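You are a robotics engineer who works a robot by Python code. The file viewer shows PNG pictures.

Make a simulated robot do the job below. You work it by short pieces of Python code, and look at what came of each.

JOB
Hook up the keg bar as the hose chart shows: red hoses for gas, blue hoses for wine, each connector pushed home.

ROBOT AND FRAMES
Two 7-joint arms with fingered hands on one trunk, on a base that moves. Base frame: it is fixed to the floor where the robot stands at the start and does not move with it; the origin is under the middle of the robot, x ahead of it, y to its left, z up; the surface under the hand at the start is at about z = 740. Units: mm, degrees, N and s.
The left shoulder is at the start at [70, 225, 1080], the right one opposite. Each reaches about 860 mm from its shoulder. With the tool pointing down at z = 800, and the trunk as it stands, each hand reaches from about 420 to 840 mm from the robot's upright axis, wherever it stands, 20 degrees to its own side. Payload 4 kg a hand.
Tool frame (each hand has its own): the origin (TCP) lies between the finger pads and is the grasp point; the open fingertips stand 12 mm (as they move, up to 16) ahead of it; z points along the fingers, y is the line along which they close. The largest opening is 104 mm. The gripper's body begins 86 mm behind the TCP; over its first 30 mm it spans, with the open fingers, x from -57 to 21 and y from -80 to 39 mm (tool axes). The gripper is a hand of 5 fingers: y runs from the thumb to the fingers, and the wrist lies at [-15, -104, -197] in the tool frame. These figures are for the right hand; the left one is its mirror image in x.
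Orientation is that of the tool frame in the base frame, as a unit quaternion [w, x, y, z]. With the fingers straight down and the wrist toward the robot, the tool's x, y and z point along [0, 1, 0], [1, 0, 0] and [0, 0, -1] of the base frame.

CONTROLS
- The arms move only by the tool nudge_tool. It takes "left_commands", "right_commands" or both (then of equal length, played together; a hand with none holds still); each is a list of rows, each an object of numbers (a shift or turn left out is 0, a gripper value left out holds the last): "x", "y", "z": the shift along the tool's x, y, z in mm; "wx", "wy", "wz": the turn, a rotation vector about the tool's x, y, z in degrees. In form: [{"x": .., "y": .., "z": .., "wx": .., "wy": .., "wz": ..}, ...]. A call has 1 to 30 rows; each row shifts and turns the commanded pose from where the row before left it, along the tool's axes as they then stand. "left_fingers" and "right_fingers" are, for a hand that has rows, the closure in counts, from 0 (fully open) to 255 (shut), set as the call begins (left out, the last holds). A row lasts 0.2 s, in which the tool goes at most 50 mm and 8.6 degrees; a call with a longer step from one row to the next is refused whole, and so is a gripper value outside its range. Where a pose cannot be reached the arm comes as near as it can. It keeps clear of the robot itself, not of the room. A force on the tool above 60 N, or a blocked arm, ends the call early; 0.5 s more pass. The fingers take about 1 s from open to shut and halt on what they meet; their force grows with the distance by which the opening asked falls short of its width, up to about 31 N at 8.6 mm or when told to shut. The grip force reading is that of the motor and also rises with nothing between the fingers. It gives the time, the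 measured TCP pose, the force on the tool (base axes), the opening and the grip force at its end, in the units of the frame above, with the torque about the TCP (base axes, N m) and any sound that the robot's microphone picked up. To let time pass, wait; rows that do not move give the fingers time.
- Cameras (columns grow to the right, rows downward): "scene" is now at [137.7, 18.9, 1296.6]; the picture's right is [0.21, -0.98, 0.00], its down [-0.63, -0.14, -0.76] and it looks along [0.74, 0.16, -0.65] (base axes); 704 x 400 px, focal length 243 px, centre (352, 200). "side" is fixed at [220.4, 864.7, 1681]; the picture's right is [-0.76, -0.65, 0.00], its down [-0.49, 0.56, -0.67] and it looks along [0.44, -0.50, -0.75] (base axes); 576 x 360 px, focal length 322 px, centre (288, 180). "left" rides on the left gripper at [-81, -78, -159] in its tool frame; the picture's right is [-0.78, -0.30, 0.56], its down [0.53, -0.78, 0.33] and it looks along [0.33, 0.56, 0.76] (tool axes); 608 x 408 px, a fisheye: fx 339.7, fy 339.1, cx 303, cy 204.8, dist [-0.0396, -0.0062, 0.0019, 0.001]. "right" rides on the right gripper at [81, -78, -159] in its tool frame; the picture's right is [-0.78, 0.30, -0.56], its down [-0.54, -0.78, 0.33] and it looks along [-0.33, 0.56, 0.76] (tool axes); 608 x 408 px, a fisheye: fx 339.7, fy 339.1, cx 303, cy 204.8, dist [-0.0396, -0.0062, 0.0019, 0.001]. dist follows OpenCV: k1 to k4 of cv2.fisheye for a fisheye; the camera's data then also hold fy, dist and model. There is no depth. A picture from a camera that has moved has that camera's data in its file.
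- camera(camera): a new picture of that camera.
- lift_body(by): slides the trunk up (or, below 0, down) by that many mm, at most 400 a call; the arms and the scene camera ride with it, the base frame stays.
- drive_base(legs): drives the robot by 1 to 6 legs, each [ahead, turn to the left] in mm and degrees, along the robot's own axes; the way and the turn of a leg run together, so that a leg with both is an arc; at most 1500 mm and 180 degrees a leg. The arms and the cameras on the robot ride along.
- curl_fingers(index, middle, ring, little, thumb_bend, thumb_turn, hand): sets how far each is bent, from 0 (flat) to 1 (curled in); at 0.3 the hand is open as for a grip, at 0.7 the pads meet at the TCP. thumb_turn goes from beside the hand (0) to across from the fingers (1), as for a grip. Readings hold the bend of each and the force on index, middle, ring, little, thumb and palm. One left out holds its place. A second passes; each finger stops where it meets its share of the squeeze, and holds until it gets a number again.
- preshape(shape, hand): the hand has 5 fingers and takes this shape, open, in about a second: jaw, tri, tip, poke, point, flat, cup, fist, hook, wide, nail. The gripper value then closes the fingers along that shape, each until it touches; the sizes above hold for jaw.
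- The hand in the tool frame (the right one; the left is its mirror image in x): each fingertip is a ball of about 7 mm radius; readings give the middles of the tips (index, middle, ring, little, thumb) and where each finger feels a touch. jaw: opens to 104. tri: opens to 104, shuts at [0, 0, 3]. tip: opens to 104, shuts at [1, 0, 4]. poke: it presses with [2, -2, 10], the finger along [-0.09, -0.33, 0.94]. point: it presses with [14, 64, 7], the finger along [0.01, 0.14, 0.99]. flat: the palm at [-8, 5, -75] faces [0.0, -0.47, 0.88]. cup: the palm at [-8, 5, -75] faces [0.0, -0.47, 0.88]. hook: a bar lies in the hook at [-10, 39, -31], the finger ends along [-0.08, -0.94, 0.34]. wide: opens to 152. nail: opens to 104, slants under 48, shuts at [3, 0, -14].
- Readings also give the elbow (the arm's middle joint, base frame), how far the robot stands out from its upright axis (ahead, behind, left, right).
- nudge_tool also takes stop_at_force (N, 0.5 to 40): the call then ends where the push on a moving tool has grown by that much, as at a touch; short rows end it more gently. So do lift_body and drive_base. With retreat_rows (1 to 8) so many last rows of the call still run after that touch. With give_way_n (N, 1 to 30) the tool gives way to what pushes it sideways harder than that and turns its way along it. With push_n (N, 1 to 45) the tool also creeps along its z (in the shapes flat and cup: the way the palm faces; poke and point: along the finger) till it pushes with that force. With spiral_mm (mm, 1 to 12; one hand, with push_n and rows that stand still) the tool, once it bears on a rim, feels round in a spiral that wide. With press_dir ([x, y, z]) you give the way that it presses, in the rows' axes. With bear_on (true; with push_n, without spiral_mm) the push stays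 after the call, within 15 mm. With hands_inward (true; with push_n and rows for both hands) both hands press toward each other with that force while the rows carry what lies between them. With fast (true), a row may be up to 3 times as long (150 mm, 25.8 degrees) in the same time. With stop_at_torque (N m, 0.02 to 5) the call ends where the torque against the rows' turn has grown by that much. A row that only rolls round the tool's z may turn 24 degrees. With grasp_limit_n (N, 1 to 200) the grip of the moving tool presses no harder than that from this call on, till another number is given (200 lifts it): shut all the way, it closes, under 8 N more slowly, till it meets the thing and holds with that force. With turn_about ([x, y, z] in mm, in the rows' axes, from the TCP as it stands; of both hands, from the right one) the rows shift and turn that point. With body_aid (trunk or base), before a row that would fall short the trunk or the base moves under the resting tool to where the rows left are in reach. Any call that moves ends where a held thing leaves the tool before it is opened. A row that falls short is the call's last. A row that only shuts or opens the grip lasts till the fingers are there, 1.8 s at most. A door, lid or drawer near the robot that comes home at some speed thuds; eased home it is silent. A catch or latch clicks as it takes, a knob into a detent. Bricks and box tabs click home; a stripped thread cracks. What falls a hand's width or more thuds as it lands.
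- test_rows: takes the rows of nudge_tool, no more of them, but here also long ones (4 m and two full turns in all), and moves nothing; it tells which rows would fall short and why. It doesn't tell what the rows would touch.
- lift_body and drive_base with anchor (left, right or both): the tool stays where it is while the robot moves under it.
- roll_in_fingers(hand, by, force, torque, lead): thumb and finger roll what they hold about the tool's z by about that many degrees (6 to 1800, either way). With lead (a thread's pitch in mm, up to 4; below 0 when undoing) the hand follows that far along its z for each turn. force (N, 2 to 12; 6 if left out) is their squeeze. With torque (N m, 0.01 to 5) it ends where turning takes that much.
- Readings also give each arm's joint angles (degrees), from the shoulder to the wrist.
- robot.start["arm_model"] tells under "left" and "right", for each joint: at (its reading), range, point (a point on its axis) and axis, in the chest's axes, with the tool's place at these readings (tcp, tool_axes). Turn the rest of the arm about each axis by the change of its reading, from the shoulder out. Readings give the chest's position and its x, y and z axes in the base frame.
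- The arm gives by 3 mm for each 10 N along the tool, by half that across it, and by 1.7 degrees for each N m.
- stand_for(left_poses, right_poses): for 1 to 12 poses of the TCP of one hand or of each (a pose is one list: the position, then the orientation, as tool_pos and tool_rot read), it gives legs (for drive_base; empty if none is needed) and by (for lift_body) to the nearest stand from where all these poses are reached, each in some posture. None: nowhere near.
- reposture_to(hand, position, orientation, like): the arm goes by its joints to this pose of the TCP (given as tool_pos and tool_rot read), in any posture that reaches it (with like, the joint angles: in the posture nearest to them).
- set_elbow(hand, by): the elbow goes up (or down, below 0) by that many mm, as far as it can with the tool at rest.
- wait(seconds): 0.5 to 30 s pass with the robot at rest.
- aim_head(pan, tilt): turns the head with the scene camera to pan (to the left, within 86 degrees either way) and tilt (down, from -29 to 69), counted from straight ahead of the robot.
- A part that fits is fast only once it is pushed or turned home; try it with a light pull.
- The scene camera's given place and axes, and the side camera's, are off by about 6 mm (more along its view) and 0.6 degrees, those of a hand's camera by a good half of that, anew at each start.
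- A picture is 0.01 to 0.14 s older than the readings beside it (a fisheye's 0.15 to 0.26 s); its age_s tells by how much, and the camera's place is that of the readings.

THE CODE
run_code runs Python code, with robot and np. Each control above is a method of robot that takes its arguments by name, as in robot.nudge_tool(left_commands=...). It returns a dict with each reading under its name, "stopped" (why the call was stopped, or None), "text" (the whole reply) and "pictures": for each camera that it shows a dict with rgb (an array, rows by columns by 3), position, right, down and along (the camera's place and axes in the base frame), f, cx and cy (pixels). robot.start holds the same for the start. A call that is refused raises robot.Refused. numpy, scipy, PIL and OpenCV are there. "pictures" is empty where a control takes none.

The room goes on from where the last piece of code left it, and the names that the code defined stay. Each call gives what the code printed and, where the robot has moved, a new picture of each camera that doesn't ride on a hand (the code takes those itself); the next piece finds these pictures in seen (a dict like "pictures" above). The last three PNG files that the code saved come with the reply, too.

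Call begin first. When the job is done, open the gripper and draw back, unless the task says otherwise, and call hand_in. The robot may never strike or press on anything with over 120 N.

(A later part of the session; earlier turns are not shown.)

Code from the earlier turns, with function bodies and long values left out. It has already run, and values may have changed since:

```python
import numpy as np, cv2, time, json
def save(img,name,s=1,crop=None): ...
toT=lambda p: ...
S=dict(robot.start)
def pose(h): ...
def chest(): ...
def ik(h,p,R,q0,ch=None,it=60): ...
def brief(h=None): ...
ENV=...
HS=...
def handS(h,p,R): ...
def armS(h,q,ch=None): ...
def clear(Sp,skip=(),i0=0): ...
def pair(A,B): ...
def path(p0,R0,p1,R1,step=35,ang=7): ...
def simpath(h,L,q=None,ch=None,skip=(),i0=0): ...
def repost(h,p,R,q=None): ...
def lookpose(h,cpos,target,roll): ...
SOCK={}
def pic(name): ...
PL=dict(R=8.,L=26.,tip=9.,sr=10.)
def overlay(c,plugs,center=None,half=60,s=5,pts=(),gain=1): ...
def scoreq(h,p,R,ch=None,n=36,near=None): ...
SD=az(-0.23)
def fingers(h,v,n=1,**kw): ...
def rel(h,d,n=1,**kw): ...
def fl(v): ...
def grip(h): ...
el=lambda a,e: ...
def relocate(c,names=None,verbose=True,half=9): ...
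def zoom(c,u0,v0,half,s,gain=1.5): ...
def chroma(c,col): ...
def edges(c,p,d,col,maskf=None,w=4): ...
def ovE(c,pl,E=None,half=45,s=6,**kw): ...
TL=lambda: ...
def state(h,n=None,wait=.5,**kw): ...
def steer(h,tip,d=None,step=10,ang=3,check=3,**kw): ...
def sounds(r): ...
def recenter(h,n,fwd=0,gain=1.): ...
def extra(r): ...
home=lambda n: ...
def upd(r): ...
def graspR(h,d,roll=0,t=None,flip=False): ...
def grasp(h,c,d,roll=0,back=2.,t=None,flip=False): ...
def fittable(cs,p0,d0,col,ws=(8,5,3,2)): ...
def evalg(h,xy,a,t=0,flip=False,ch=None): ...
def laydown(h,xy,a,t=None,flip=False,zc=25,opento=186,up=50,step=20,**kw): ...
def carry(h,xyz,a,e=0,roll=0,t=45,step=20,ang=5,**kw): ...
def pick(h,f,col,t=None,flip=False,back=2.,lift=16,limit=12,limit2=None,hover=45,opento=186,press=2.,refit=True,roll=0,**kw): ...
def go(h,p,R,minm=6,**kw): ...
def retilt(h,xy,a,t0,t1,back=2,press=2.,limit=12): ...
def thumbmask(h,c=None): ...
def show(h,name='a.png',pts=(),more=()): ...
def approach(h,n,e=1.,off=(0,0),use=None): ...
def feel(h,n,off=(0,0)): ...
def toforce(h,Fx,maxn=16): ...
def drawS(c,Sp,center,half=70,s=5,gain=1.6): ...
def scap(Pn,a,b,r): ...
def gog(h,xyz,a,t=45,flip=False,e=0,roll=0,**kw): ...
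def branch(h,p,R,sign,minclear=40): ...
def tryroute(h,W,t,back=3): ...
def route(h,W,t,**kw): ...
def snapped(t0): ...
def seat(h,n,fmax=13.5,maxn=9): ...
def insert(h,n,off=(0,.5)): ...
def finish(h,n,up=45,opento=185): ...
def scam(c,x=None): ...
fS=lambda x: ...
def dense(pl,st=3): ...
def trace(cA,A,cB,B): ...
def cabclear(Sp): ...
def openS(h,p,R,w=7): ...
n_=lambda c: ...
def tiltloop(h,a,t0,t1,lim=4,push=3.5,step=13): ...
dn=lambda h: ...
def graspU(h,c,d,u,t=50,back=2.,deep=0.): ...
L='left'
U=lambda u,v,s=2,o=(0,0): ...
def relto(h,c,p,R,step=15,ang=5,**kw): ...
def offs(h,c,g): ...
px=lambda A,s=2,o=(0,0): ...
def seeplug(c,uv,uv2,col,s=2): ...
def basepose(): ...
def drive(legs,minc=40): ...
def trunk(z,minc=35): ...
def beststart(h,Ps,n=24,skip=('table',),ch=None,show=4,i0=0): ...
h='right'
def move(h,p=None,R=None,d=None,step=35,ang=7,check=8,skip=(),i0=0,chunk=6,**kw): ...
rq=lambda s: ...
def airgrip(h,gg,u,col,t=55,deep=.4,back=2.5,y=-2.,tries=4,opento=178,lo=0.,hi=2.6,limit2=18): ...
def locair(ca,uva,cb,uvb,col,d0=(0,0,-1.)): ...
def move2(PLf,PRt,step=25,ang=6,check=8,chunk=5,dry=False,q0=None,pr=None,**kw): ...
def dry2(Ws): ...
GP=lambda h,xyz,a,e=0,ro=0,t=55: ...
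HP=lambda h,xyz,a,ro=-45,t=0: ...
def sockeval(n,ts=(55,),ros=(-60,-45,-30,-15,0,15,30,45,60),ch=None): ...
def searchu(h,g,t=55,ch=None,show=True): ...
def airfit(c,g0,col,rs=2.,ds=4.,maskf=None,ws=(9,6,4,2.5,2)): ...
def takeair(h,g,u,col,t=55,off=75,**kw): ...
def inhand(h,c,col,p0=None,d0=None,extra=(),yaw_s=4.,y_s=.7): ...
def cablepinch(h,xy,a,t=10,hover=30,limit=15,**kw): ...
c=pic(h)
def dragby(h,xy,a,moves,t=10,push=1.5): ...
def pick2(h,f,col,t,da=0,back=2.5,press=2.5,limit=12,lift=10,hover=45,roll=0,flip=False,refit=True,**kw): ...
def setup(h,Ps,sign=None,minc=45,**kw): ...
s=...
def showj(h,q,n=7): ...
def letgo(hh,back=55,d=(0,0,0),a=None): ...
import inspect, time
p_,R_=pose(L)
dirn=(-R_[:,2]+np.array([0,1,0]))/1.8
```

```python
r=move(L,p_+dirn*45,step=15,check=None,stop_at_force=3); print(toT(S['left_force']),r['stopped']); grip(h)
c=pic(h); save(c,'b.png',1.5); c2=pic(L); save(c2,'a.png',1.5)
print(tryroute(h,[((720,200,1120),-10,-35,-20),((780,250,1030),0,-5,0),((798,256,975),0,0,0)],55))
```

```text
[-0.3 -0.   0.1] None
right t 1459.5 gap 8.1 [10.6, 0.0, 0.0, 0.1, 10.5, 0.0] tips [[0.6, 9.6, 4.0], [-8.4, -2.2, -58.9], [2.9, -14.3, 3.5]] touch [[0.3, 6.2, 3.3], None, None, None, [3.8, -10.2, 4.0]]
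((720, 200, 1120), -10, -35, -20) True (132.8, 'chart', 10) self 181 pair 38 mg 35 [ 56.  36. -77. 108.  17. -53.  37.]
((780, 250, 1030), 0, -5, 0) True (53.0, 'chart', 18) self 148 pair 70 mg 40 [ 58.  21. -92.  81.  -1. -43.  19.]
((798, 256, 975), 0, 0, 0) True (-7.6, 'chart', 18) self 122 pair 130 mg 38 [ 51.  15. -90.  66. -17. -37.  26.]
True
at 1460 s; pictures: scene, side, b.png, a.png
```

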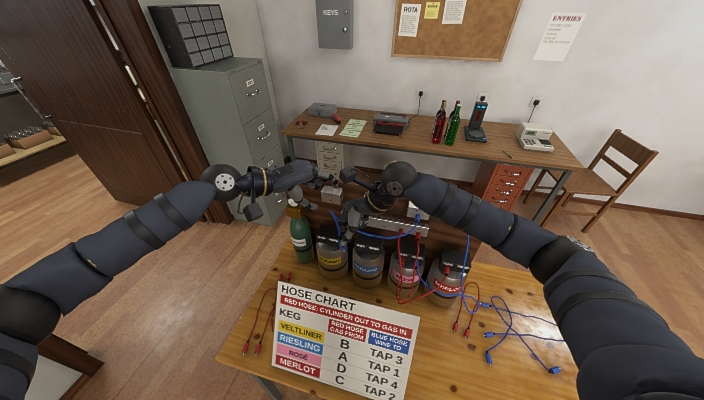

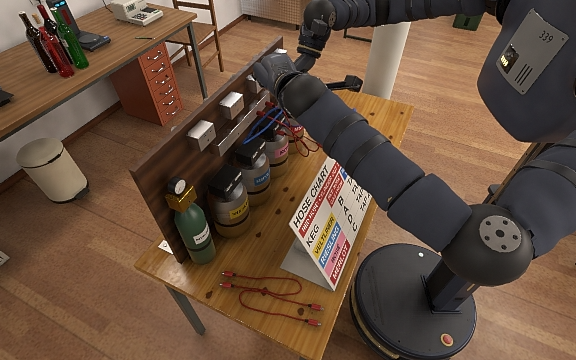

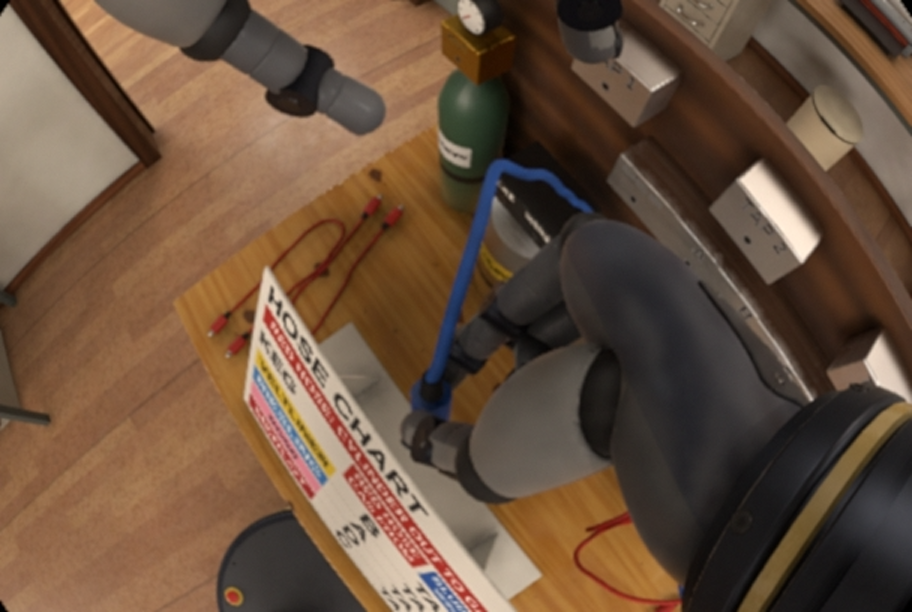

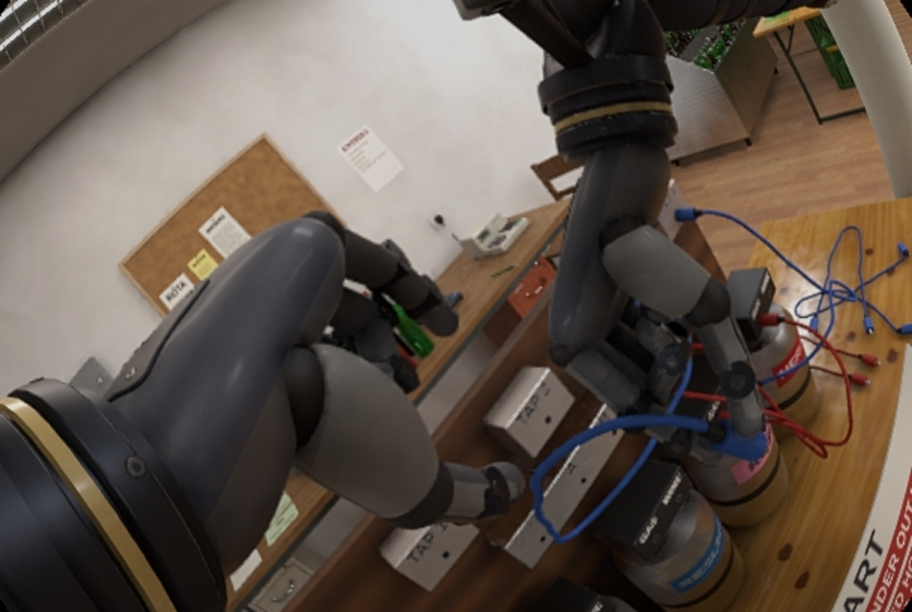

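```python
H=state(h,wait=0); show(h)
sockeval('W1')
```

```text
inhand n 28 rms 0.17 b 0.40 t 58.1 yaw 0.3 ahead 4.8 deep -0.7 az -135.6 el -71.7 gap 8.1
W1 left 55 [(-60, 2, 238, -99), (-45, 9, 230, -99), (-30, 11, 222, -99), (-15, 1, 213, -99), (0, -10, 207, -99), (15, -12, 203, -99), (30, 2, 197, 22), (45, 12, 184, 20), (60, 13, 171, 14)]
W1 right 55 [(-60, 11, 56, -99), (-45, -11, 63, -18), (-30, -12, 90, 5), (-15, 0, 125, 23), (0, -10, 165, 35), (15, -12, 190, 30), (30, 1, 208, 22), (45, 7, 228, -99), (60, 1, 238, -99)]
at 1460 s; pictures: a.png
```

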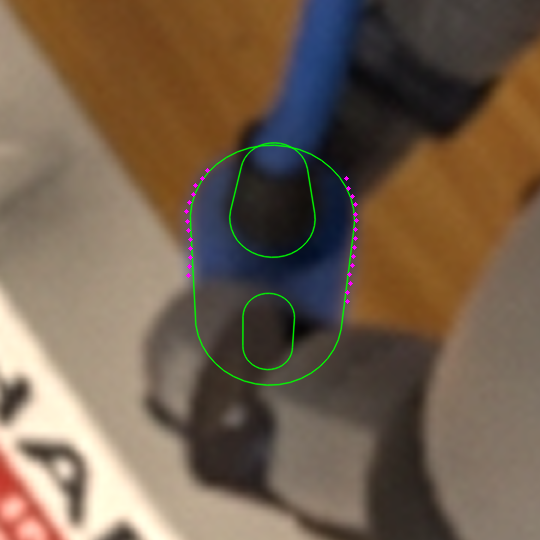

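```python
print(np.c_[np.arange(len(HS)),HS].round(0)); print(list(ENV)); 
def socktab(h,n,t,ros=range(-75,76,15),back=4.8,off=20):
    for ro in ros:
        out=[]
        for o in (off,0):
            P=grasp(h,home(n)[0]-SD*o,SD,ro,t=t,back=back); A=handS(h,*P)
            out.append((clear(A,[k for k in ENV if k!='chart'],i0=2),clear(A,('chart','plugs'),i0=2)))
        print(ro,'pre',out[0][0],'home',out[1][0],out[1][1],'cab',min([v[0] for v in cabclear(A).values()]),'score',round(scoreq(h,*P,n=18)[0]))
socktab(h,'W1',58)
```

```text
[[   0.    0.   15.    4.    8.]
 [   1.    0.  -15.    3.    8.]
 [   2.    2.   28.  -15.   10.]
 [   3.    6.   34.  -35.   12.]
 [   4.    8.   25.  -65.   16.]
 [   5.  -10.   28.  -35.   11.]
 [   6.  -28.   26.  -40.   11.]
 [   7.  -46.   20.  -48.   11.]
 [   8.  -44.    5.  -75.   15.]
 [   9.  -20.    5.  -75.   22.]
 [  10.    0.  -30.  -20.   11.]
 [  11.    3.  -40.  -50.   14.]
 [  12.    3.  -40.  -85.   20.]
 [  13.  -35.  -25. -105.   24.]
 [  14.   -5.  -25. -105.   26.]
 [  15.  -15.  -55. -135.   42.]
 [  16.  -15.  -80. -165.   45.]
 [  17.  -15. -104. -197.   48.]
 [  18.   81.  -78. -159.   22.]
 [  19.   50.  -78. -160.   22.]]
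['table', 'chart', 'foot', 'board', 'taps', 'mani', 'kegs', 'heads', 'cyl', 'pillar', 'plugs']
-75 pre (8.1, 'chart', 17) home (25.4, 'chart', 17) (13.4, 'kegs', 10) cab 84 score -99
-60 pre (-11.5, 'chart', 17) home (5.8, 'chart', 17) (18.3, 'kegs', 10) cab 67 score -99
-45 pre (-32.1, 'chart', 17) home (-14.8, 'chart', 17) (22.4, 'heads', 2) cab 70 score -99
-30 pre (-36.8, 'chart', 17) home (-23.1, 'chart', 17) (22.4, 'heads', 2) cab 94 score 1
-15 pre (-15.0, 'chart', 18) home (2.3, 'chart', 18) (22.4, 'heads', 2) cab 126 score 19
0 pre (-25.4, 'chart', 18) home (-8.1, 'chart', 18) (22.3, 'heads', 2) cab 163 score 33
15 pre (-19.8, 'chart', 18) home (-17.9, 'chart', 18) (22.3, 'heads', 2) cab 186 score 30
30 pre (-10.3, 'chart', 18) home (-7.3, 'chart', 18) (15.5, 'kegs', 2) cab 202 score 23
45 pre (1.8, 'chart', 18) home (4.3, 'chart', 18) (8.9, 'kegs', 2) cab 221 score -99
60 pre (10.3, 'chart', 18) home (12.2, 'chart', 18) (3.7, 'kegs', 2) cab 239 score -99
75 pre (13.8, 'chart', 18) home (15.6, 'chart', 18) (0.8, 'kegs', 2) cab 243 score -99
at 1460 s; pictures: none, as the robot has not moved
```

```python
for t in (50,45,40,30,20):
    print('t',t); socktab(h,'W1',t,ros=(-30,-15,0,15,30),off=15)
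```

```text
t 50
-30 pre (-8.7, 'chart', 17) home (2.2, 'chart', 17) (21.1, 'heads', 2) cab 87 score 14
-15 pre (-19.2, 'chart', 18) home (-6.2, 'chart', 18) (21.1, 'heads', 2) cab 127 score 32
0 pre (-22.9, 'chart', 18) home (-13.7, 'chart', 18) (21.1, 'heads', 2) cab 170 score 36
15 pre (-5.4, 'chart', 18) home (0.9, 'chart', 18) (21.1, 'heads', 2) cab 198 score 30
30 pre (9.1, 'chart', 18) home (13.6, 'chart', 18) (17.0, 'kegs', 2) cab 220 score 20
t 45
-30 pre (-10.5, 'chart', 18) home (2.5, 'chart', 18) (20.1, 'heads', 2) cab 84 score 22
-15 pre (-22.8, 'chart', 18) home (-9.5, 'chart', 18) (20.1, 'heads', 2) cab 129 score 38
0 pre (-7.5, 'chart', 18) home (0.0, 'chart', 18) (20.1, 'heads', 2) cab 175 score 36
15 pre (9.9, 'chart', 18) home (15.8, 'chart', 18) (17.8, 'heads', 6) cab 206 score 29
30 pre (22.8, 'chart', 18) home (27.3, 'chart', 18) (15.5, 'heads', 6) cab 227 score 18
t 40
-30 pre (-12.0, 'chart', 18) home (1.0, 'chart', 18) (19.1, 'heads', 2) cab 82 score 27
-15 pre (-11.5, 'chart', 18) home (-1.4, 'chart', 18) (19.0, 'heads', 2) cab 131 score 40
0 pre (8.3, 'chart', 18) home (15.7, 'chart', 18) (19.0, 'heads', 2) cab 180 score 36
15 pre (25.1, 'chart', 18) home (31.0, 'chart', 18) (14.1, 'heads', 6) cab 213 score 28
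30 pre (36.4, 'chart', 18) home (41.3, 'chart', 18) (11.0, 'heads', 6) cab 228 score 15
t 30
-30 pre (-2.4, 'chart', 18) home (11.8, 'chart', 18) (16.6, 'heads', 2) cab 84 score 40
-15 pre (19.3, 'chart', 18) home (27.7, 'chart', 18) (16.6, 'heads', 2) cab 138 score 40
0 pre (39.9, 'chart', 18) home (47.3, 'chart', 18) (13.5, 'heads', 6) cab 190 score 35
15 pre (55.4, 'chart', 18) home (61.9, 'chart', 18) (6.9, 'heads', 6) cab 219 score 25
30 pre (63.7, 'chart', 18) home (69.6, 'chart', 18) (2.0, 'heads', 6) cab 229 score -99
t 20
-30 pre (25.9, 'chart', 18) home (38.3, 'chart', 18) (13.9, 'heads', 2) cab 88 score 35
-15 pre (49.9, 'chart', 18) home (58.7, 'chart', 18) (13.3, 'heads', 5) cab 144 score 37
0 pre (71.1, 'chart', 18) home (78.6, 'chart', 18) (8.9, 'heads', 6) cab 194 score 32
15 pre (85.2, 'chart', 18) home (92.5, 'chart', 18) (0.8, 'heads', 6) cab 221 score -99
30 pre (91.0, 'chart', 18) home (98.0, 'chart', 18) (-6.9, 'heads', 6) cab 230 score -99
at 1460 s; pictures: none, as the robot has not moved
```

```python
print(PL,TL(),SD,{k:v.round(1) for k,v in SOCK.items()})
p_,R_=pose(L); print(simpath(L,path(p_,R_,*HP(L,(640,420,1350),35,-35,15))))
print(tryroute(h,[((740,200,1130),-10,-55,-10),((830,256,1050),0,-45,10),((845,256,1010),0,-45,10)],58))
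```

```text
{'R': 7.7, 'L': 25.5, 'tip': 9.0, 'sr': 10.0} 21.75 [ 1. -0.  0.] {'T1': array([ 906.1,  280.5, 1117.4]), 'T2': array([ 905.5,  130.5, 1117.7]), 'T3': array([ 904.8,  -19.5, 1118. ]), 'IN': array([ 905.7,  215.3, 1037.8]), 'A': array([ 905.4,  145.4, 1038. ]), 'B': array([ 905.2,   85.4, 1038.1]), 'C': array([ 905. ,   25.5, 1038.1]), 'D': array([ 904.8,  -34.4, 1038.2]), 'W2': array([845.3, 106.5, 961.2]), 'G3': array([844.9,   4.6, 961.3]), 'G2': array([845.6, 154.5, 961.1]), 'G1': array([846. , 304.5, 961.1]), 'W1': array([845.8, 256.3, 961. ]), 'W3': array([844.6, -43.3, 961.3]), 'G4': array([ 844.5, -145.2,  961.3]), 'T4': array([ 904.3, -169.4, 1118.2]), 'W4': array([ 844.3, -193.2,  961.3]), 'OUT': array([ 848.8,  431.2, 1050. ])}
{'ok': True, 'clear': (228.2, 'taps', 0), 'self': 196, 'pair': 69, 'margin': 37, 'q': array([ 65.2,  54.8, -51.6,  89. , 127.1, -52.3, -64.8])}
((740, 200, 1130), -10, -55, -10) True (119.2, 'taps', 7) self 183 pair 38 mg 43 [ 61.  34. -69.  94.  57. -53.  10.]
((830, 256, 1050), 0, -45, 10) True (35.2, 'taps', 7) self 143 pair 28 mg 31 [ 68.   8. -74.  40.  81. -52. -53.]
((845, 256, 1010), 0, -45, 10) True (22.5, 'taps', 8) self 127 pair 42 mg 14 [ 67.  -2. -69.  16.  87. -49. -71.]
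True
at 1460 s; pictures: none, as the robot has not moved
```

```python
move(L,*HP(L,(640,420,1350),35,-35,15),step=40)
route(h,[((740,200,1130),-10,-55,-10),((825,250,1050),0,-40,5),((842,250,1022),0,-40,5)],58)
H=state(h); show(h); print(H['tip'],H['p']); save(H['cam'],'b.png',1.5)
```

```text
at [ 736.  201. 1135.] gap 5.0 ff 25.1 q [61, 34, -69, 94, 58, -52, 9] (215.6, 'plugs', 21)
at [ 825.  251. 1053.] gap 4.3 ff 25.6 q [65, 15, -76, 54, 72, -45, -40] (133.7, 'taps', 20)
at [ 840.  249. 1029.] gap 4.3 ff 25.6 q [64, 11, -74, 44, 75, -43, -48] (111.7, 'taps', 20)
inhand n 22 rms 0.14 b 0.72 t 58.9 yaw 1.4 ahead 5.5 deep 1.5 az 1.5 el -41.0 gap 4.3
[ 862.6  246.3 1008.4] [ 846.2  245.9 1022.7]
at 1469 s; pictures: scene, side, a.png, b.png
```

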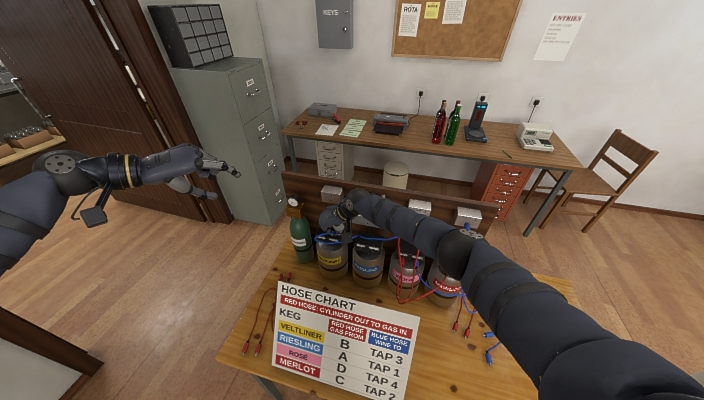

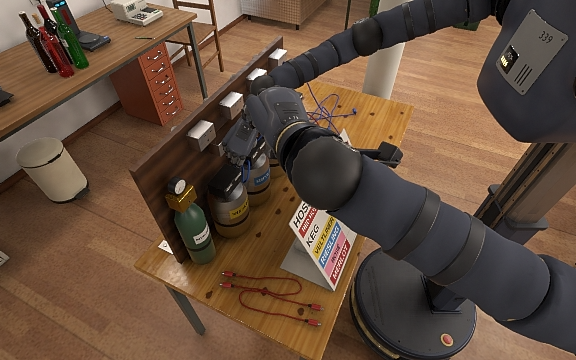

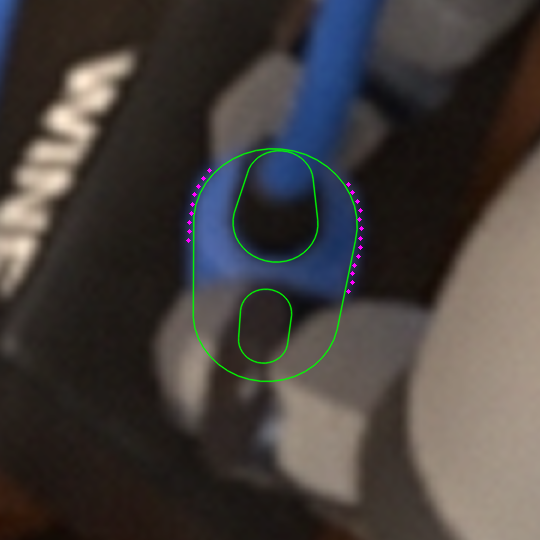

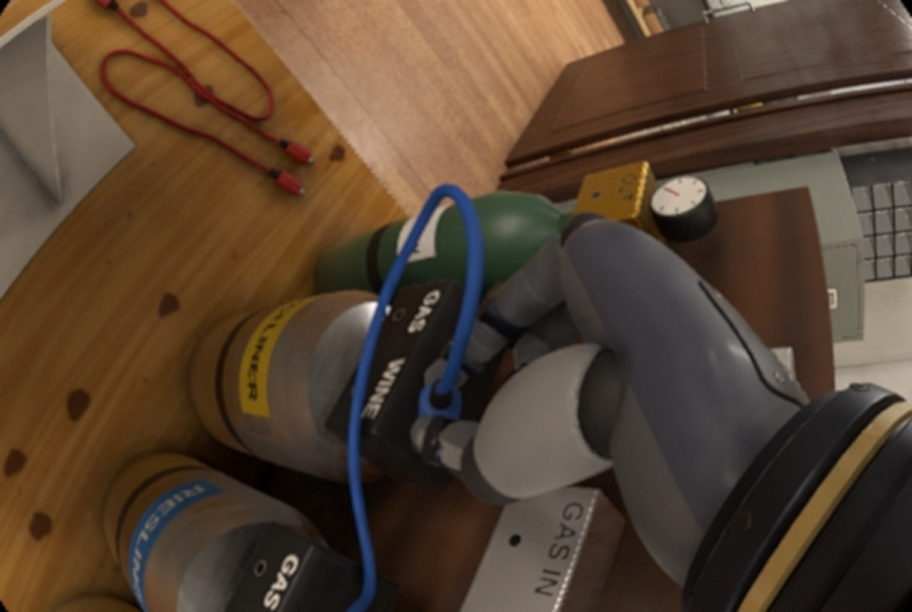

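```python
fingers(h,255,2,grasp_limit_n=14); grip(h)
r=rel(h,(0,4,-10),3); r=rel(h,(0,0,-12),8,stop_at_force=1.5); print(r['stopped'],toT(S[h+'_force']))
H=state(h); show(h); print(H['tip'],H['p'],toT(S[h+'_force'])); grip(h)
```

```text
right t 1469.7 gap 4.2 [16.5, 0.0, 0.0, 0.1, 16.5, 0.1] tips [[0.0, 8.8, 4.9], [-8.4, -2.2, -58.9], [0.2, -15.1, 3.9]] touch [[0.9, 4.6, 4.5], None, None, None, [0.6, -9.7, 4.4]]
stopped in row 8 (right hand): the force on the tool changed by as much as was asked; the commanded pose now lies on the row's line, as far along as the tool got [0.1 0.3 1.2]
inhand n 23 rms 0.26 b 0.33 t 55.5 yaw 0.4 ahead 6.2 deep 1.5 az 0.5 el -37.4 gap 4.5
[861.1 251.9 989.8] [ 843.9  251.7 1003.1] [-0.2 -0.1  1.1]
right t 1473.5 gap 4.5 [14.6, 0.0, 0.1, 0.0, 15.0, 0.0] tips [[2.8, 8.9, 5.1], [-8.4, -2.2, -58.9], [-0.9, -13.8, 2.7]] touch [[1.6, 6.0, 4.6], None, None, None, [0.0, -9.1, 3.8]]
at 1474 s; pictures: scene, side, a.png
```

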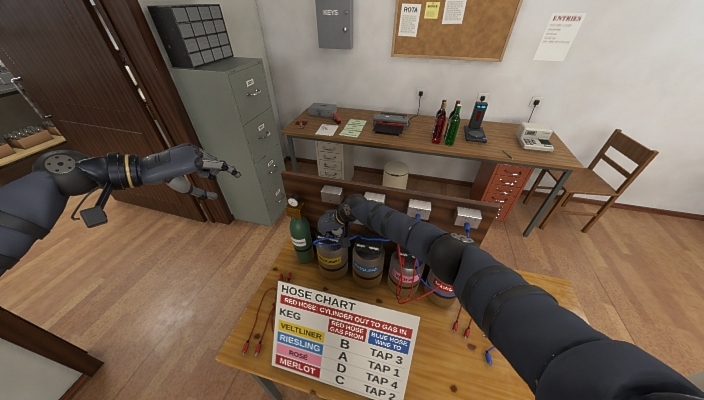

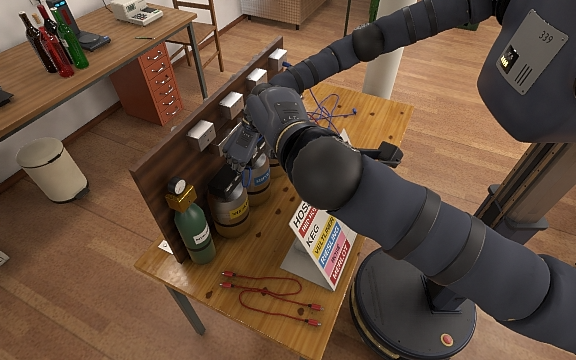

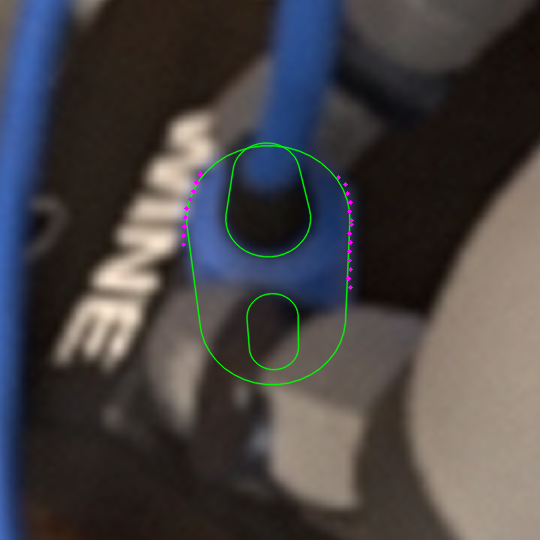

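```python
for i in range(3):
    r=rel(h,(-1.1,0,-2.2),3); H=state(h,wait=0); print(toT(S[h+'_force']),S[h+'_finger forces'][0])
    if H['t']<42 or np.linalg.norm(S[h+'_force'])>5: break
show(h); grip(h)
```

```text
inhand n 23 rms 0.14 b 0.39 t 53.6 yaw 0.2 ahead 6.3 deep 1.7 az 0.3 el -35.4 gap 4.9
[ 1.1 -0.7  2.7] 14.0
inhand n 24 rms 0.17 b 0.26 t 49.5 yaw 0.3 ahead 6.0 deep 1.8 az 0.9 el -31.3 gap 5.0
[-0.7 -0.2  4.1] 13.7
relocate: too few 1
inhand n 28 rms 0.33 b 0.43 t 43.2 yaw -0.0 ahead 5.9 deep 2.2 az 1.1 el -25.0 gap 5.5
[ 0.2 -1.9  4.4] 14.1
right t 1476.3 gap 5.5 [14.1, 0.1, 0.0, 0.0, 16.5, 0.0] tips [[3.3, 8.9, 5.2], [-8.4, -2.2, -58.9], [-0.5, -15.3, 3.6]] touch [[2.8, 5.1, 3.8], None, None, None, [0.9, -10.3, 4.6]]
at 1476 s; pictures: scene, side, a.png
```

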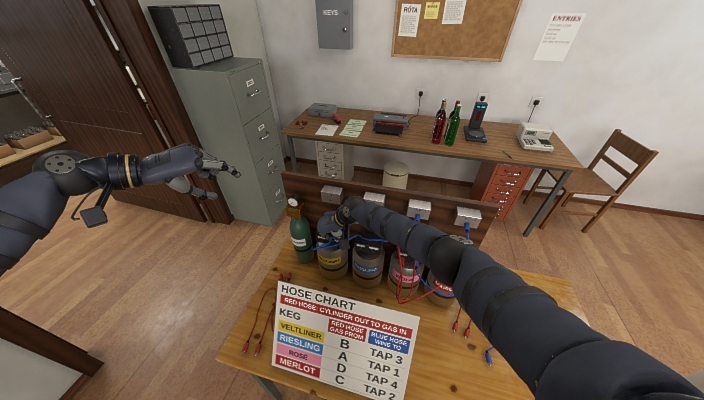

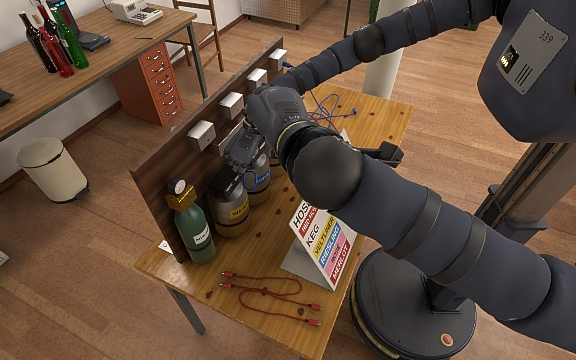

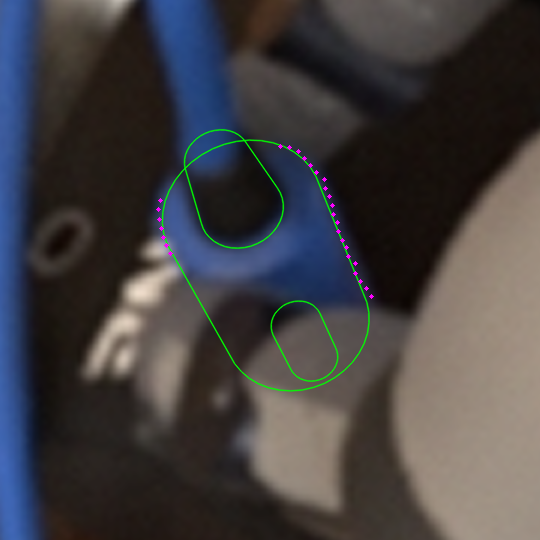

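```python
upd(robot.wait(seconds=.6))
r=rel(h,(-4,0,16),4); fingers(h,255,1,grasp_limit_n=17); H=state(h); show(h); grip(h)
t_=H['t']; print(tryroute(h,[((805,254,1005),0,-15,15),((806,256,975),0,-5,20),((812,256,961),0,1,20),((833,256,961),0,1,20)],t_,back=H['ahead']))
```

```text
inhand n 24 rms 0.13 b 0.31 t 52.7 yaw 0.5 ahead 6.1 deep 1.2 az 0.8 el -34.8 gap 5.5
right t 1479.0 gap 5.5 [18.0, 0.0, 0.0, 0.0, 18.2, 0.0] tips [[0.6, 8.4, 3.4], [-8.4, -2.2, -58.9], [2.2, -14.8, 2.8]] touch [[1.3, 4.9, 4.0], None, None, None, [2.1, -10.4, 3.7]]
((805, 254, 1005), 0, -15, 15) True (35.2, 'heads', 2) self 140 pair 220 mg 35 [ 62.  13. -87.  64.  37. -44. -16.]
((806, 256, 975), 0, -5, 20) True (22.3, 'chart', 18) self 124 pair 226 mg 31 [ 59.   8. -91.  58.  20. -45. -10.]
((812, 256, 961), 0, 1, 20) True (-8.8, 'chart', 18) self 114 pair 257 mg 29 [ 56.   6. -93.  54.   9. -43.  -3.]
((833, 256, 961), 0, 1, 20) True (-6.1, 'chart', 18) self 114 pair 258 mg 28 [ 57.   5. -92.  49.  11. -39.  -5.]
True
at 1479 s; pictures: scene, side, a.png
```

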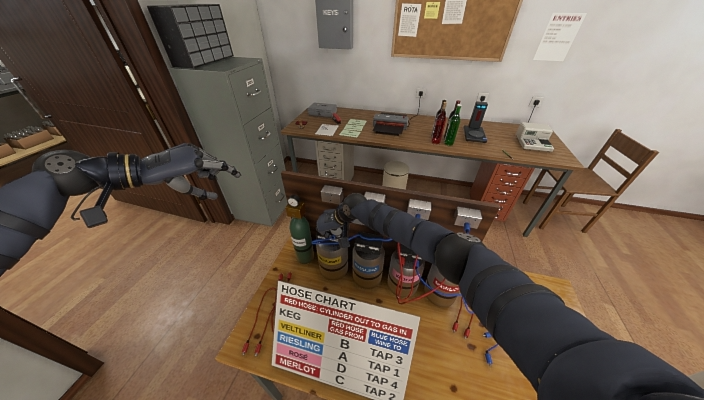

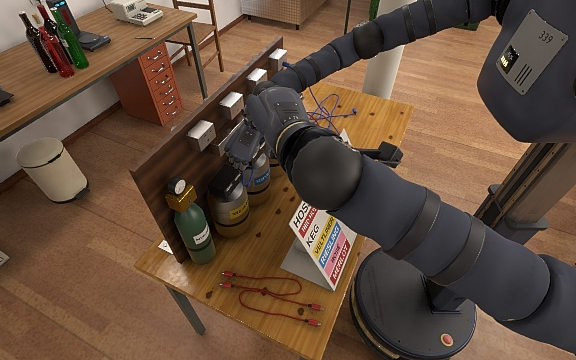

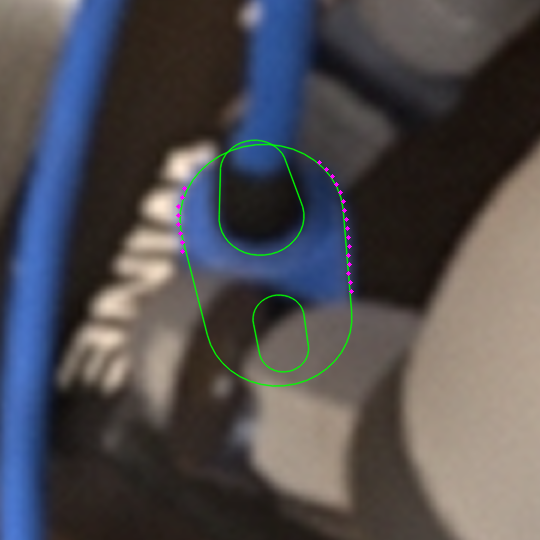

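```python
steer(h,(860,254,995),el(0,-47)); fingers(h,255,1,grasp_limit_n=12); H=state(h); print(H['tip'],clear(handS(h,*pose(h)),i0=2))
r=rel(h,(0,0,-8),5,stop_at_force=1.5)
for i in range(6):
    r=rel(h,(-1.3,0,-2.2),3); H=state(h,wait=0); print(toT(S[h+'_force']),S[h+'_finger forces'][0],H['tip'])
    if H['t']<32 or np.linalg.norm(S[h+'_force'])>5.5 or H['deep']<0: break
show(h); grip(h)
```

```text
Traceback (most recent call last):
  File "code231", line 1, in <module>
    steer(h,(860,254,995),el(0,-47)); fingers(h,255,1,grasp_limit_n=12); H=state(h); print(H['tip'],clear(handS(h,*pose(h)),i0=2))
    ~~~~~^^^^^^^^^^^^^^^^^^^^^^^^^^^
  File "code40", line 17, in steer
    if s['clear'][0]<check or not s['ok']: raise Exception('clearance %s'%s)
                                           ^^^^^^^^^^^^^^^^^^^^^^^^^^^^^^^^^
Exception: clearance {'ok': False, 'clear': (17.9, 'taps', 8), 'self': 126, 'pair': 265, 'margin': 8, 'q': array([ 68.1,  -3.5, -67. ,   9.7,  93.2, -52.9, -71.9])}
at 1479 s; pictures: none, as the robot has not moved
```

```python
r=upd(robot.lift_body(by=-55,anchor='both')); print(basepose(),r['stopped']); H=state(h,wait=0)
steer(h,(860,254,995),el(0,-47)); fingers(h,255,1,grasp_limit_n=12); H=state(h); print(H['tip'],clear(handS(h,*pose(h)),i0=2))
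r=rel(h,(0,0,-8),5,stop_at_force=1.5)
for i in range(6):
    r=rel(h,(-1.3,0,-2.2),3); H=state(h,wait=0); print(toT(S[h+'_force']),S[h+'_finger forces'][0],H['tip'])
    if H['t']<32 or np.linalg.norm(S[h+'_force'])>5.5 or H['deep']<0: break
show(h); grip(h)
```

```text
(np.float64(170.8456439192243), np.float64(1.173010582054751), 25.338016241271173, np.float64(1383.7)) None
inhand n 23 rms 0.15 b 0.65 t 52.0 yaw 1.1 ahead 6.2 deep 1.5 az 1.7 el -34.0 gap 5.4
relocate: too few 1
inhand n 12 rms 0.12 b 0.54 t 62.3 yaw -0.4 ahead 1.4 deep 5.7 az -4.4 el -57.0 gap 4.3
[857.  253.2 997.2] (12.8, 'taps', 8)
relocate: too few 1
inhand n 1 rms 0.04 b 0.04 t 54.8 yaw -0.1 ahead 1.8 deep 4.1 az -2.3 el -49.6 gap 0.0
[-0.1 -0.5  0.4] 0.0 [856.6 257.4 987.8]
relocate: too few 1
inhand n 3 rms 0.88 b 0.02 t 59.3 yaw -1.9 ahead -1.9 deep 3.2 az -6.1 el -53.8 gap 0.0
[0.3 0.4 0.1] 0.0 [851.2 256.2 986.5]
relocate: too few 1
inhand n 20 rms 0.30 b 0.35 t 10.3 yaw -4.5 ahead -14.8 deep 21.1 az -1.9 el -4.8 gap 0.0
[-0.   0.3  0.7] 0.0 [ 844.9  257.8 1018.7]
right t 1489.2 gap 0.0 [0.0, 0.0, 0.1, 0.1, 0.0, 0.0] tips [[1.2, 4.0, 3.7], [-9.1, -2.1, -58.4], [0.7, -5.1, 4.2]] touch [[3.7, 3.0, 3.5], None, None, None, [1.9, -10.8, 4.0]]
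at 1489 s; pictures: scene, side, a.png
```

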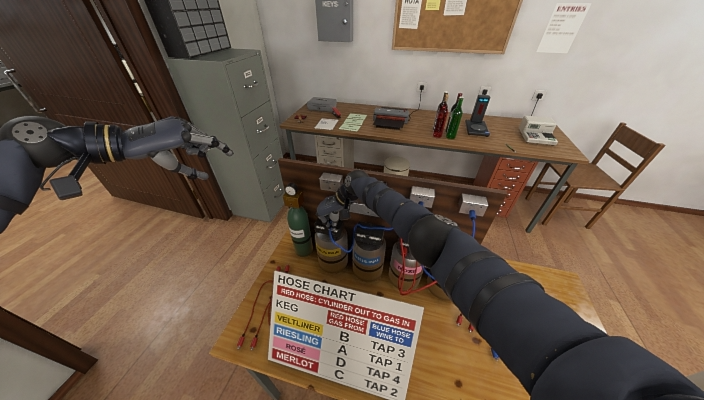

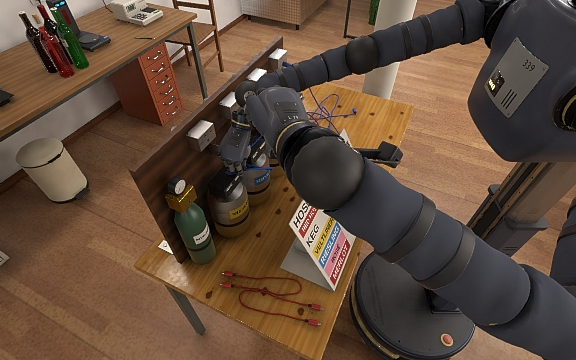

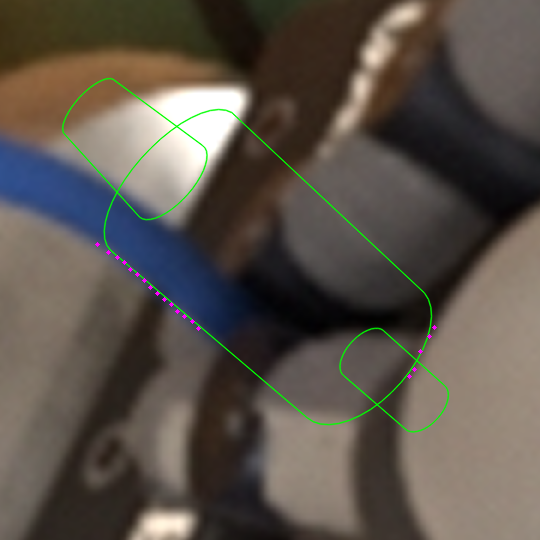

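```python
c=pic(h); save(c,'a.png',2); c2=pic(L); save(c2,'b.png',2); s=pic('scene'); save(s,'c.png',5,crop=(270,160,450,300)); brief()
```

```text
left p [ 638.3  422.2 1349.4] F [-0.6 -0.4  0.5] gap 60.3 ff [0.0, 0.0, 0.1, 0.1, 0.0, 0.1] q [72, 54, -52, 88, 126, -55, -59] el [ 209.  556. 1336.]
right p [ 837.3  257.2 1001.2] F [-0.   0.3  0.7] gap 0.0 ff [0.0, 0.0, 0.1, 0.1, 0.0, 0.0] q [69, 1, -66, 22, 87, -56, -61] el [ 610.  -30. 1275.]
at 1489 s; pictures: a.png, b.png, c.png
```

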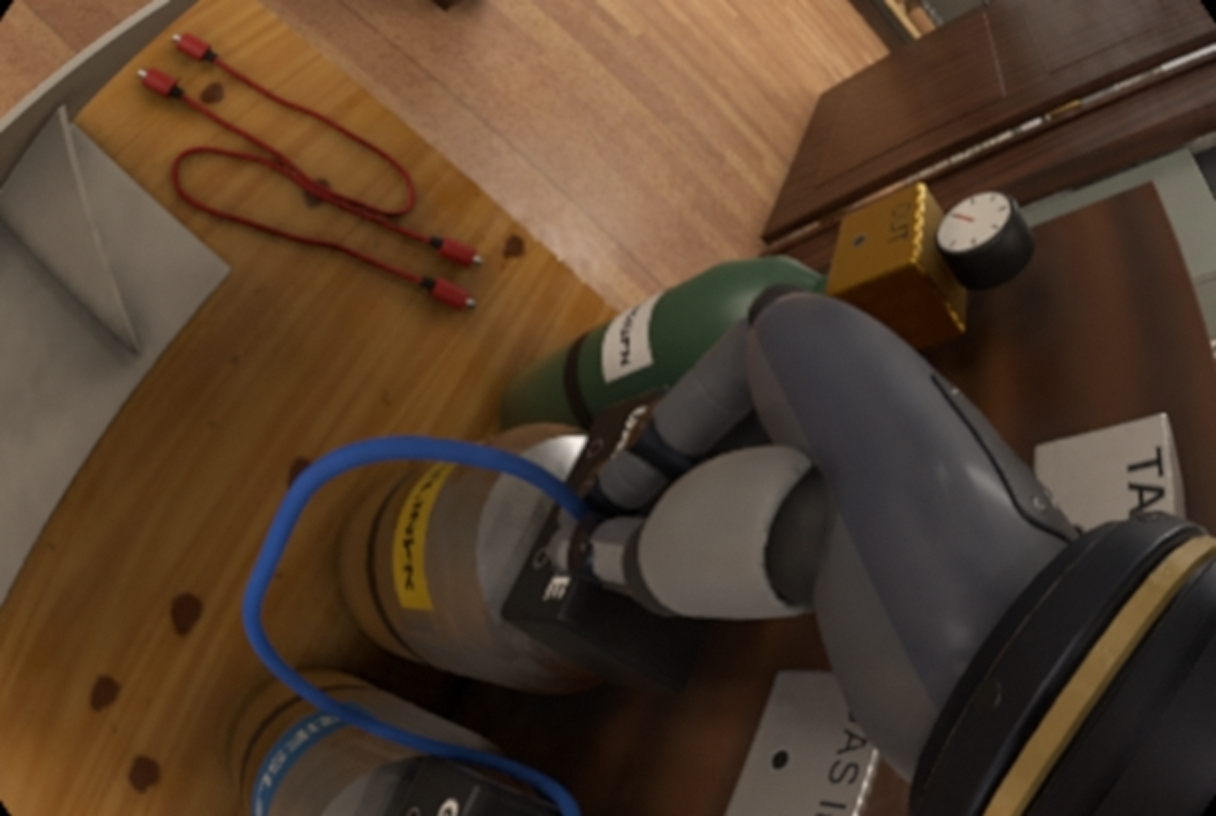

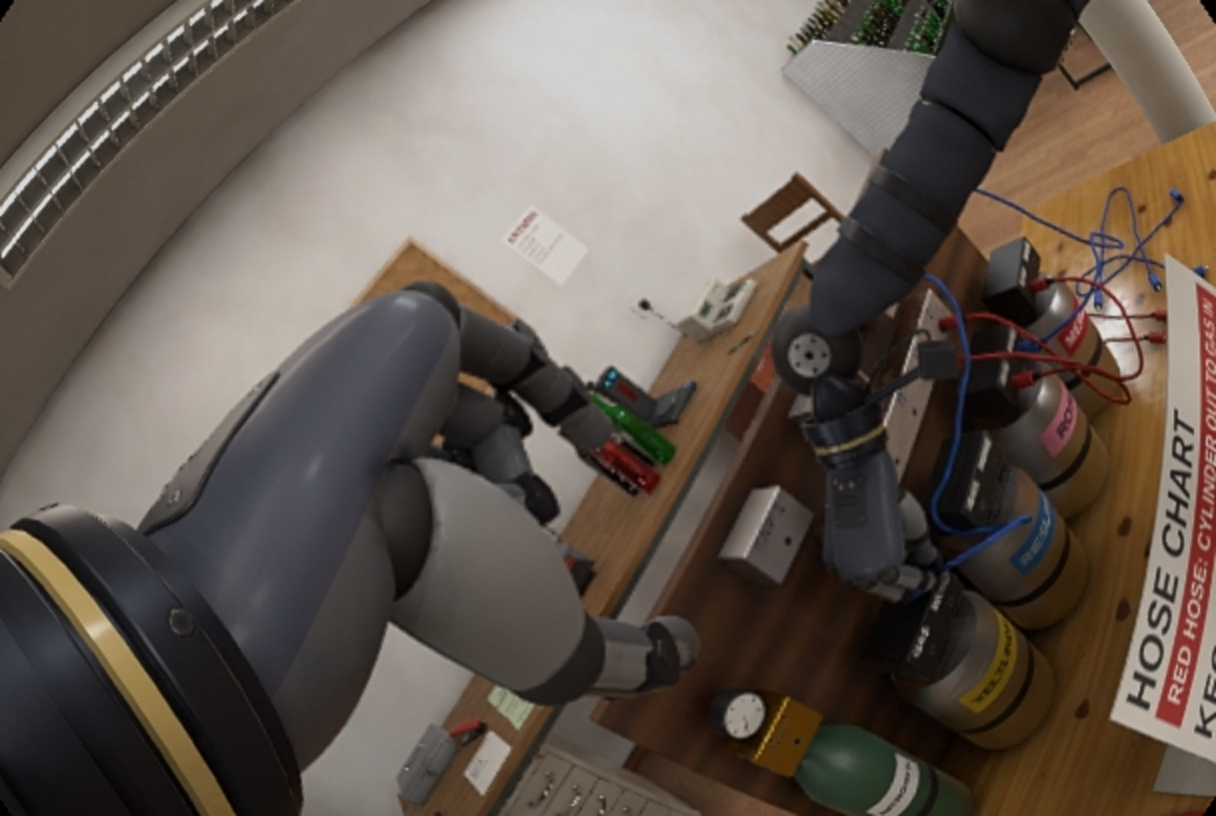

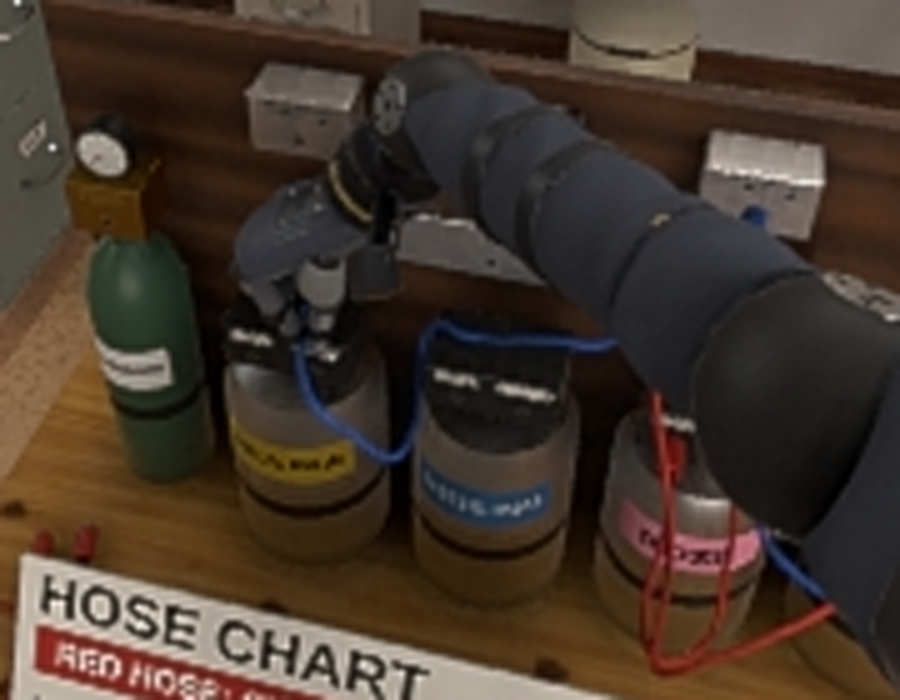

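```python
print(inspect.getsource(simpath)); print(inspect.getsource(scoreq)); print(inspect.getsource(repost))
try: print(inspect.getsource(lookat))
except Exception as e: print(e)
save(c2,'b.png',8,crop=(420,255,510,330)); save(c,'a.png',8,crop=(250,215,350,300))
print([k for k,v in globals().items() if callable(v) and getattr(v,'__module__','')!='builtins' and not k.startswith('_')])
```

```text
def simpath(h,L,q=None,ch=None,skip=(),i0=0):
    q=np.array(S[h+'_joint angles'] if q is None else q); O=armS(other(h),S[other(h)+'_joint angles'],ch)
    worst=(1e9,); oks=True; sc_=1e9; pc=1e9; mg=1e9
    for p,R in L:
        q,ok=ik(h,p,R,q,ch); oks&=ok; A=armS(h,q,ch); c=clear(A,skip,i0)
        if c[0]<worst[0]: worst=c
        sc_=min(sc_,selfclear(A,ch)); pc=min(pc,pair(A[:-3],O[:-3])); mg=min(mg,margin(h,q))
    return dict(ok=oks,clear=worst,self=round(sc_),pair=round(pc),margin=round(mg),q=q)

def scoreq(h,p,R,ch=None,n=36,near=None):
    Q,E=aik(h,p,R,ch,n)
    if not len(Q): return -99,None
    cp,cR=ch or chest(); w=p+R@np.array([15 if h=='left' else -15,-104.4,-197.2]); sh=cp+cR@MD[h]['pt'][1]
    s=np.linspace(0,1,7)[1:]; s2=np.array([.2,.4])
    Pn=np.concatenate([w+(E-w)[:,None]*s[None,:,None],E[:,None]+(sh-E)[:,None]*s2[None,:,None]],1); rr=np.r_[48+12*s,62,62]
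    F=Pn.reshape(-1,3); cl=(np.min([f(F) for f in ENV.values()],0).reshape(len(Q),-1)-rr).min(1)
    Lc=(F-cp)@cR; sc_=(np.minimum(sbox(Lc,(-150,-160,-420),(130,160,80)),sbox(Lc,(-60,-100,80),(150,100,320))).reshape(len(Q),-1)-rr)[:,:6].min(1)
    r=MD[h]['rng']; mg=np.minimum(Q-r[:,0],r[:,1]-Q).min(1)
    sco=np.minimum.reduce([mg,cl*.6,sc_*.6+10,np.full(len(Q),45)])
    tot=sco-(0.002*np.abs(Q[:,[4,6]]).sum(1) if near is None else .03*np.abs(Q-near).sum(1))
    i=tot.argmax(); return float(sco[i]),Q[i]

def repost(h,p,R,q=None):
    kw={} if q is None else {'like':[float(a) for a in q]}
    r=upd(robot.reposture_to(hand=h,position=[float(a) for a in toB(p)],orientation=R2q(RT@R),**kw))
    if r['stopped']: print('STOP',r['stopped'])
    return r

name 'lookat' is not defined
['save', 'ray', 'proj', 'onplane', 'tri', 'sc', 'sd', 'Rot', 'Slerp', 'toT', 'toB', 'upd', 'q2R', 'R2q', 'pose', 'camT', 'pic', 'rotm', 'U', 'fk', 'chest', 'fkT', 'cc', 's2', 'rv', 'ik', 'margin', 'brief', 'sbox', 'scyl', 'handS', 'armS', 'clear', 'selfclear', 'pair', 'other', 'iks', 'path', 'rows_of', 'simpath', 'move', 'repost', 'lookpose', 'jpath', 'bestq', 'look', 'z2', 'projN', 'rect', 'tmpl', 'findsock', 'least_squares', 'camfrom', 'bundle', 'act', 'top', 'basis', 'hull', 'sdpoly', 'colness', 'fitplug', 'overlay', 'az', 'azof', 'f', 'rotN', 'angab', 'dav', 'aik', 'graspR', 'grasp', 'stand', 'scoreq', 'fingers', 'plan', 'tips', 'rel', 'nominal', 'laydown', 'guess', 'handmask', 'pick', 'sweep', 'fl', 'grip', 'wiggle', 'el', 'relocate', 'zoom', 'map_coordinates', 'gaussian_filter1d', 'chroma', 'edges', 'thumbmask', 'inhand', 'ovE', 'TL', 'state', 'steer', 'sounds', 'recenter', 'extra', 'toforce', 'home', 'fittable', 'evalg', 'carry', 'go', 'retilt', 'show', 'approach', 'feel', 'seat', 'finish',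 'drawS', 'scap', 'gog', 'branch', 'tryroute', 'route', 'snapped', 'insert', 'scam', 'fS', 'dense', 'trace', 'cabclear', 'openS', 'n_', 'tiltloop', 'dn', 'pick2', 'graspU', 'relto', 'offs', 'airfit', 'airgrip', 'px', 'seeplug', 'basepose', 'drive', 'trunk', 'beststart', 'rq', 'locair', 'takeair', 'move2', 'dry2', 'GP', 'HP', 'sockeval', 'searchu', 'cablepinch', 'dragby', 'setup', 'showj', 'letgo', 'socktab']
at 1489 s; pictures: b.png, a.png
```

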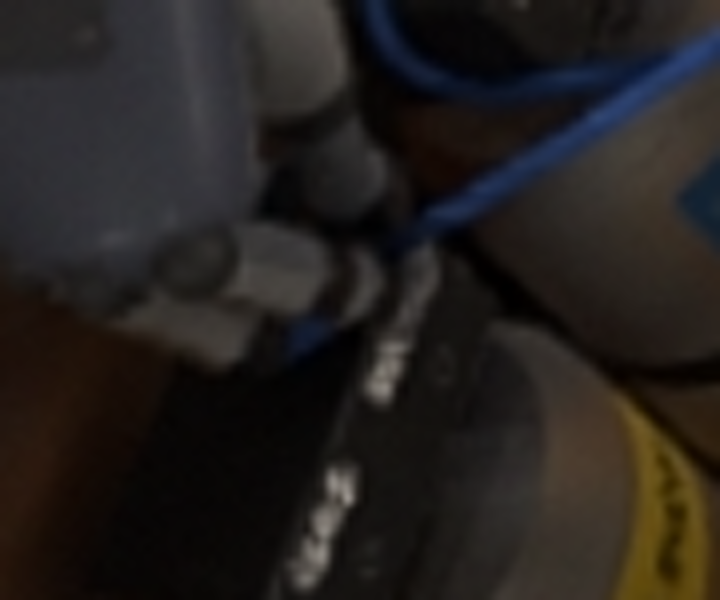

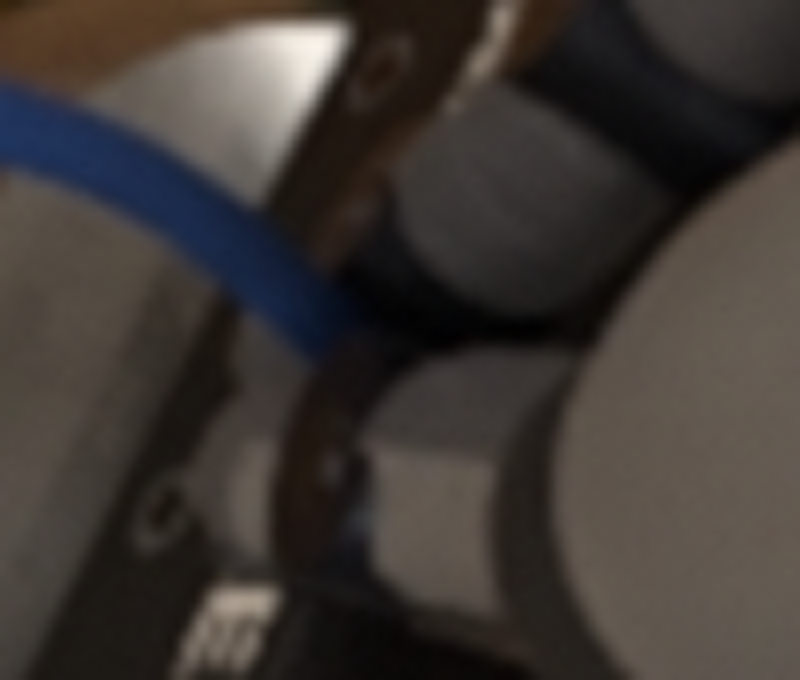

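```python
tg=np.array([850,257,1000.]); out=[]
for cp_ in [(760,420,1060),(780,400,1120),(740,400,1080),(720,380,1060),(800,380,1200)]:
  for dt in [(0,0,0),(-25,-25,-40),(-50,-40,0),(0,0,-60)]:
    for ro in range(-180,180,20):
        P=lookpose(L,np.array(cp_,float),tg+dt,ro); A=openS(L,*P,w=20)
        cl_=clear(A)[0]; pc=pair(A,armS(h,S['right_joint angles'])[:-3])
        if cl_<25 or pc<30: continue
        s=simpath(L,path(*pose(L),*P))
        if s['ok'] and s['margin']>8 and s['clear'][0]>20 and s['pair']>25: out.append((cp_,dt,ro,round(cl_),round(pc),s['margin'],P))
for o in out[:40]: print(o[:6])
```

```text
at 1489 s; pictures: none, as the robot has not moved
```

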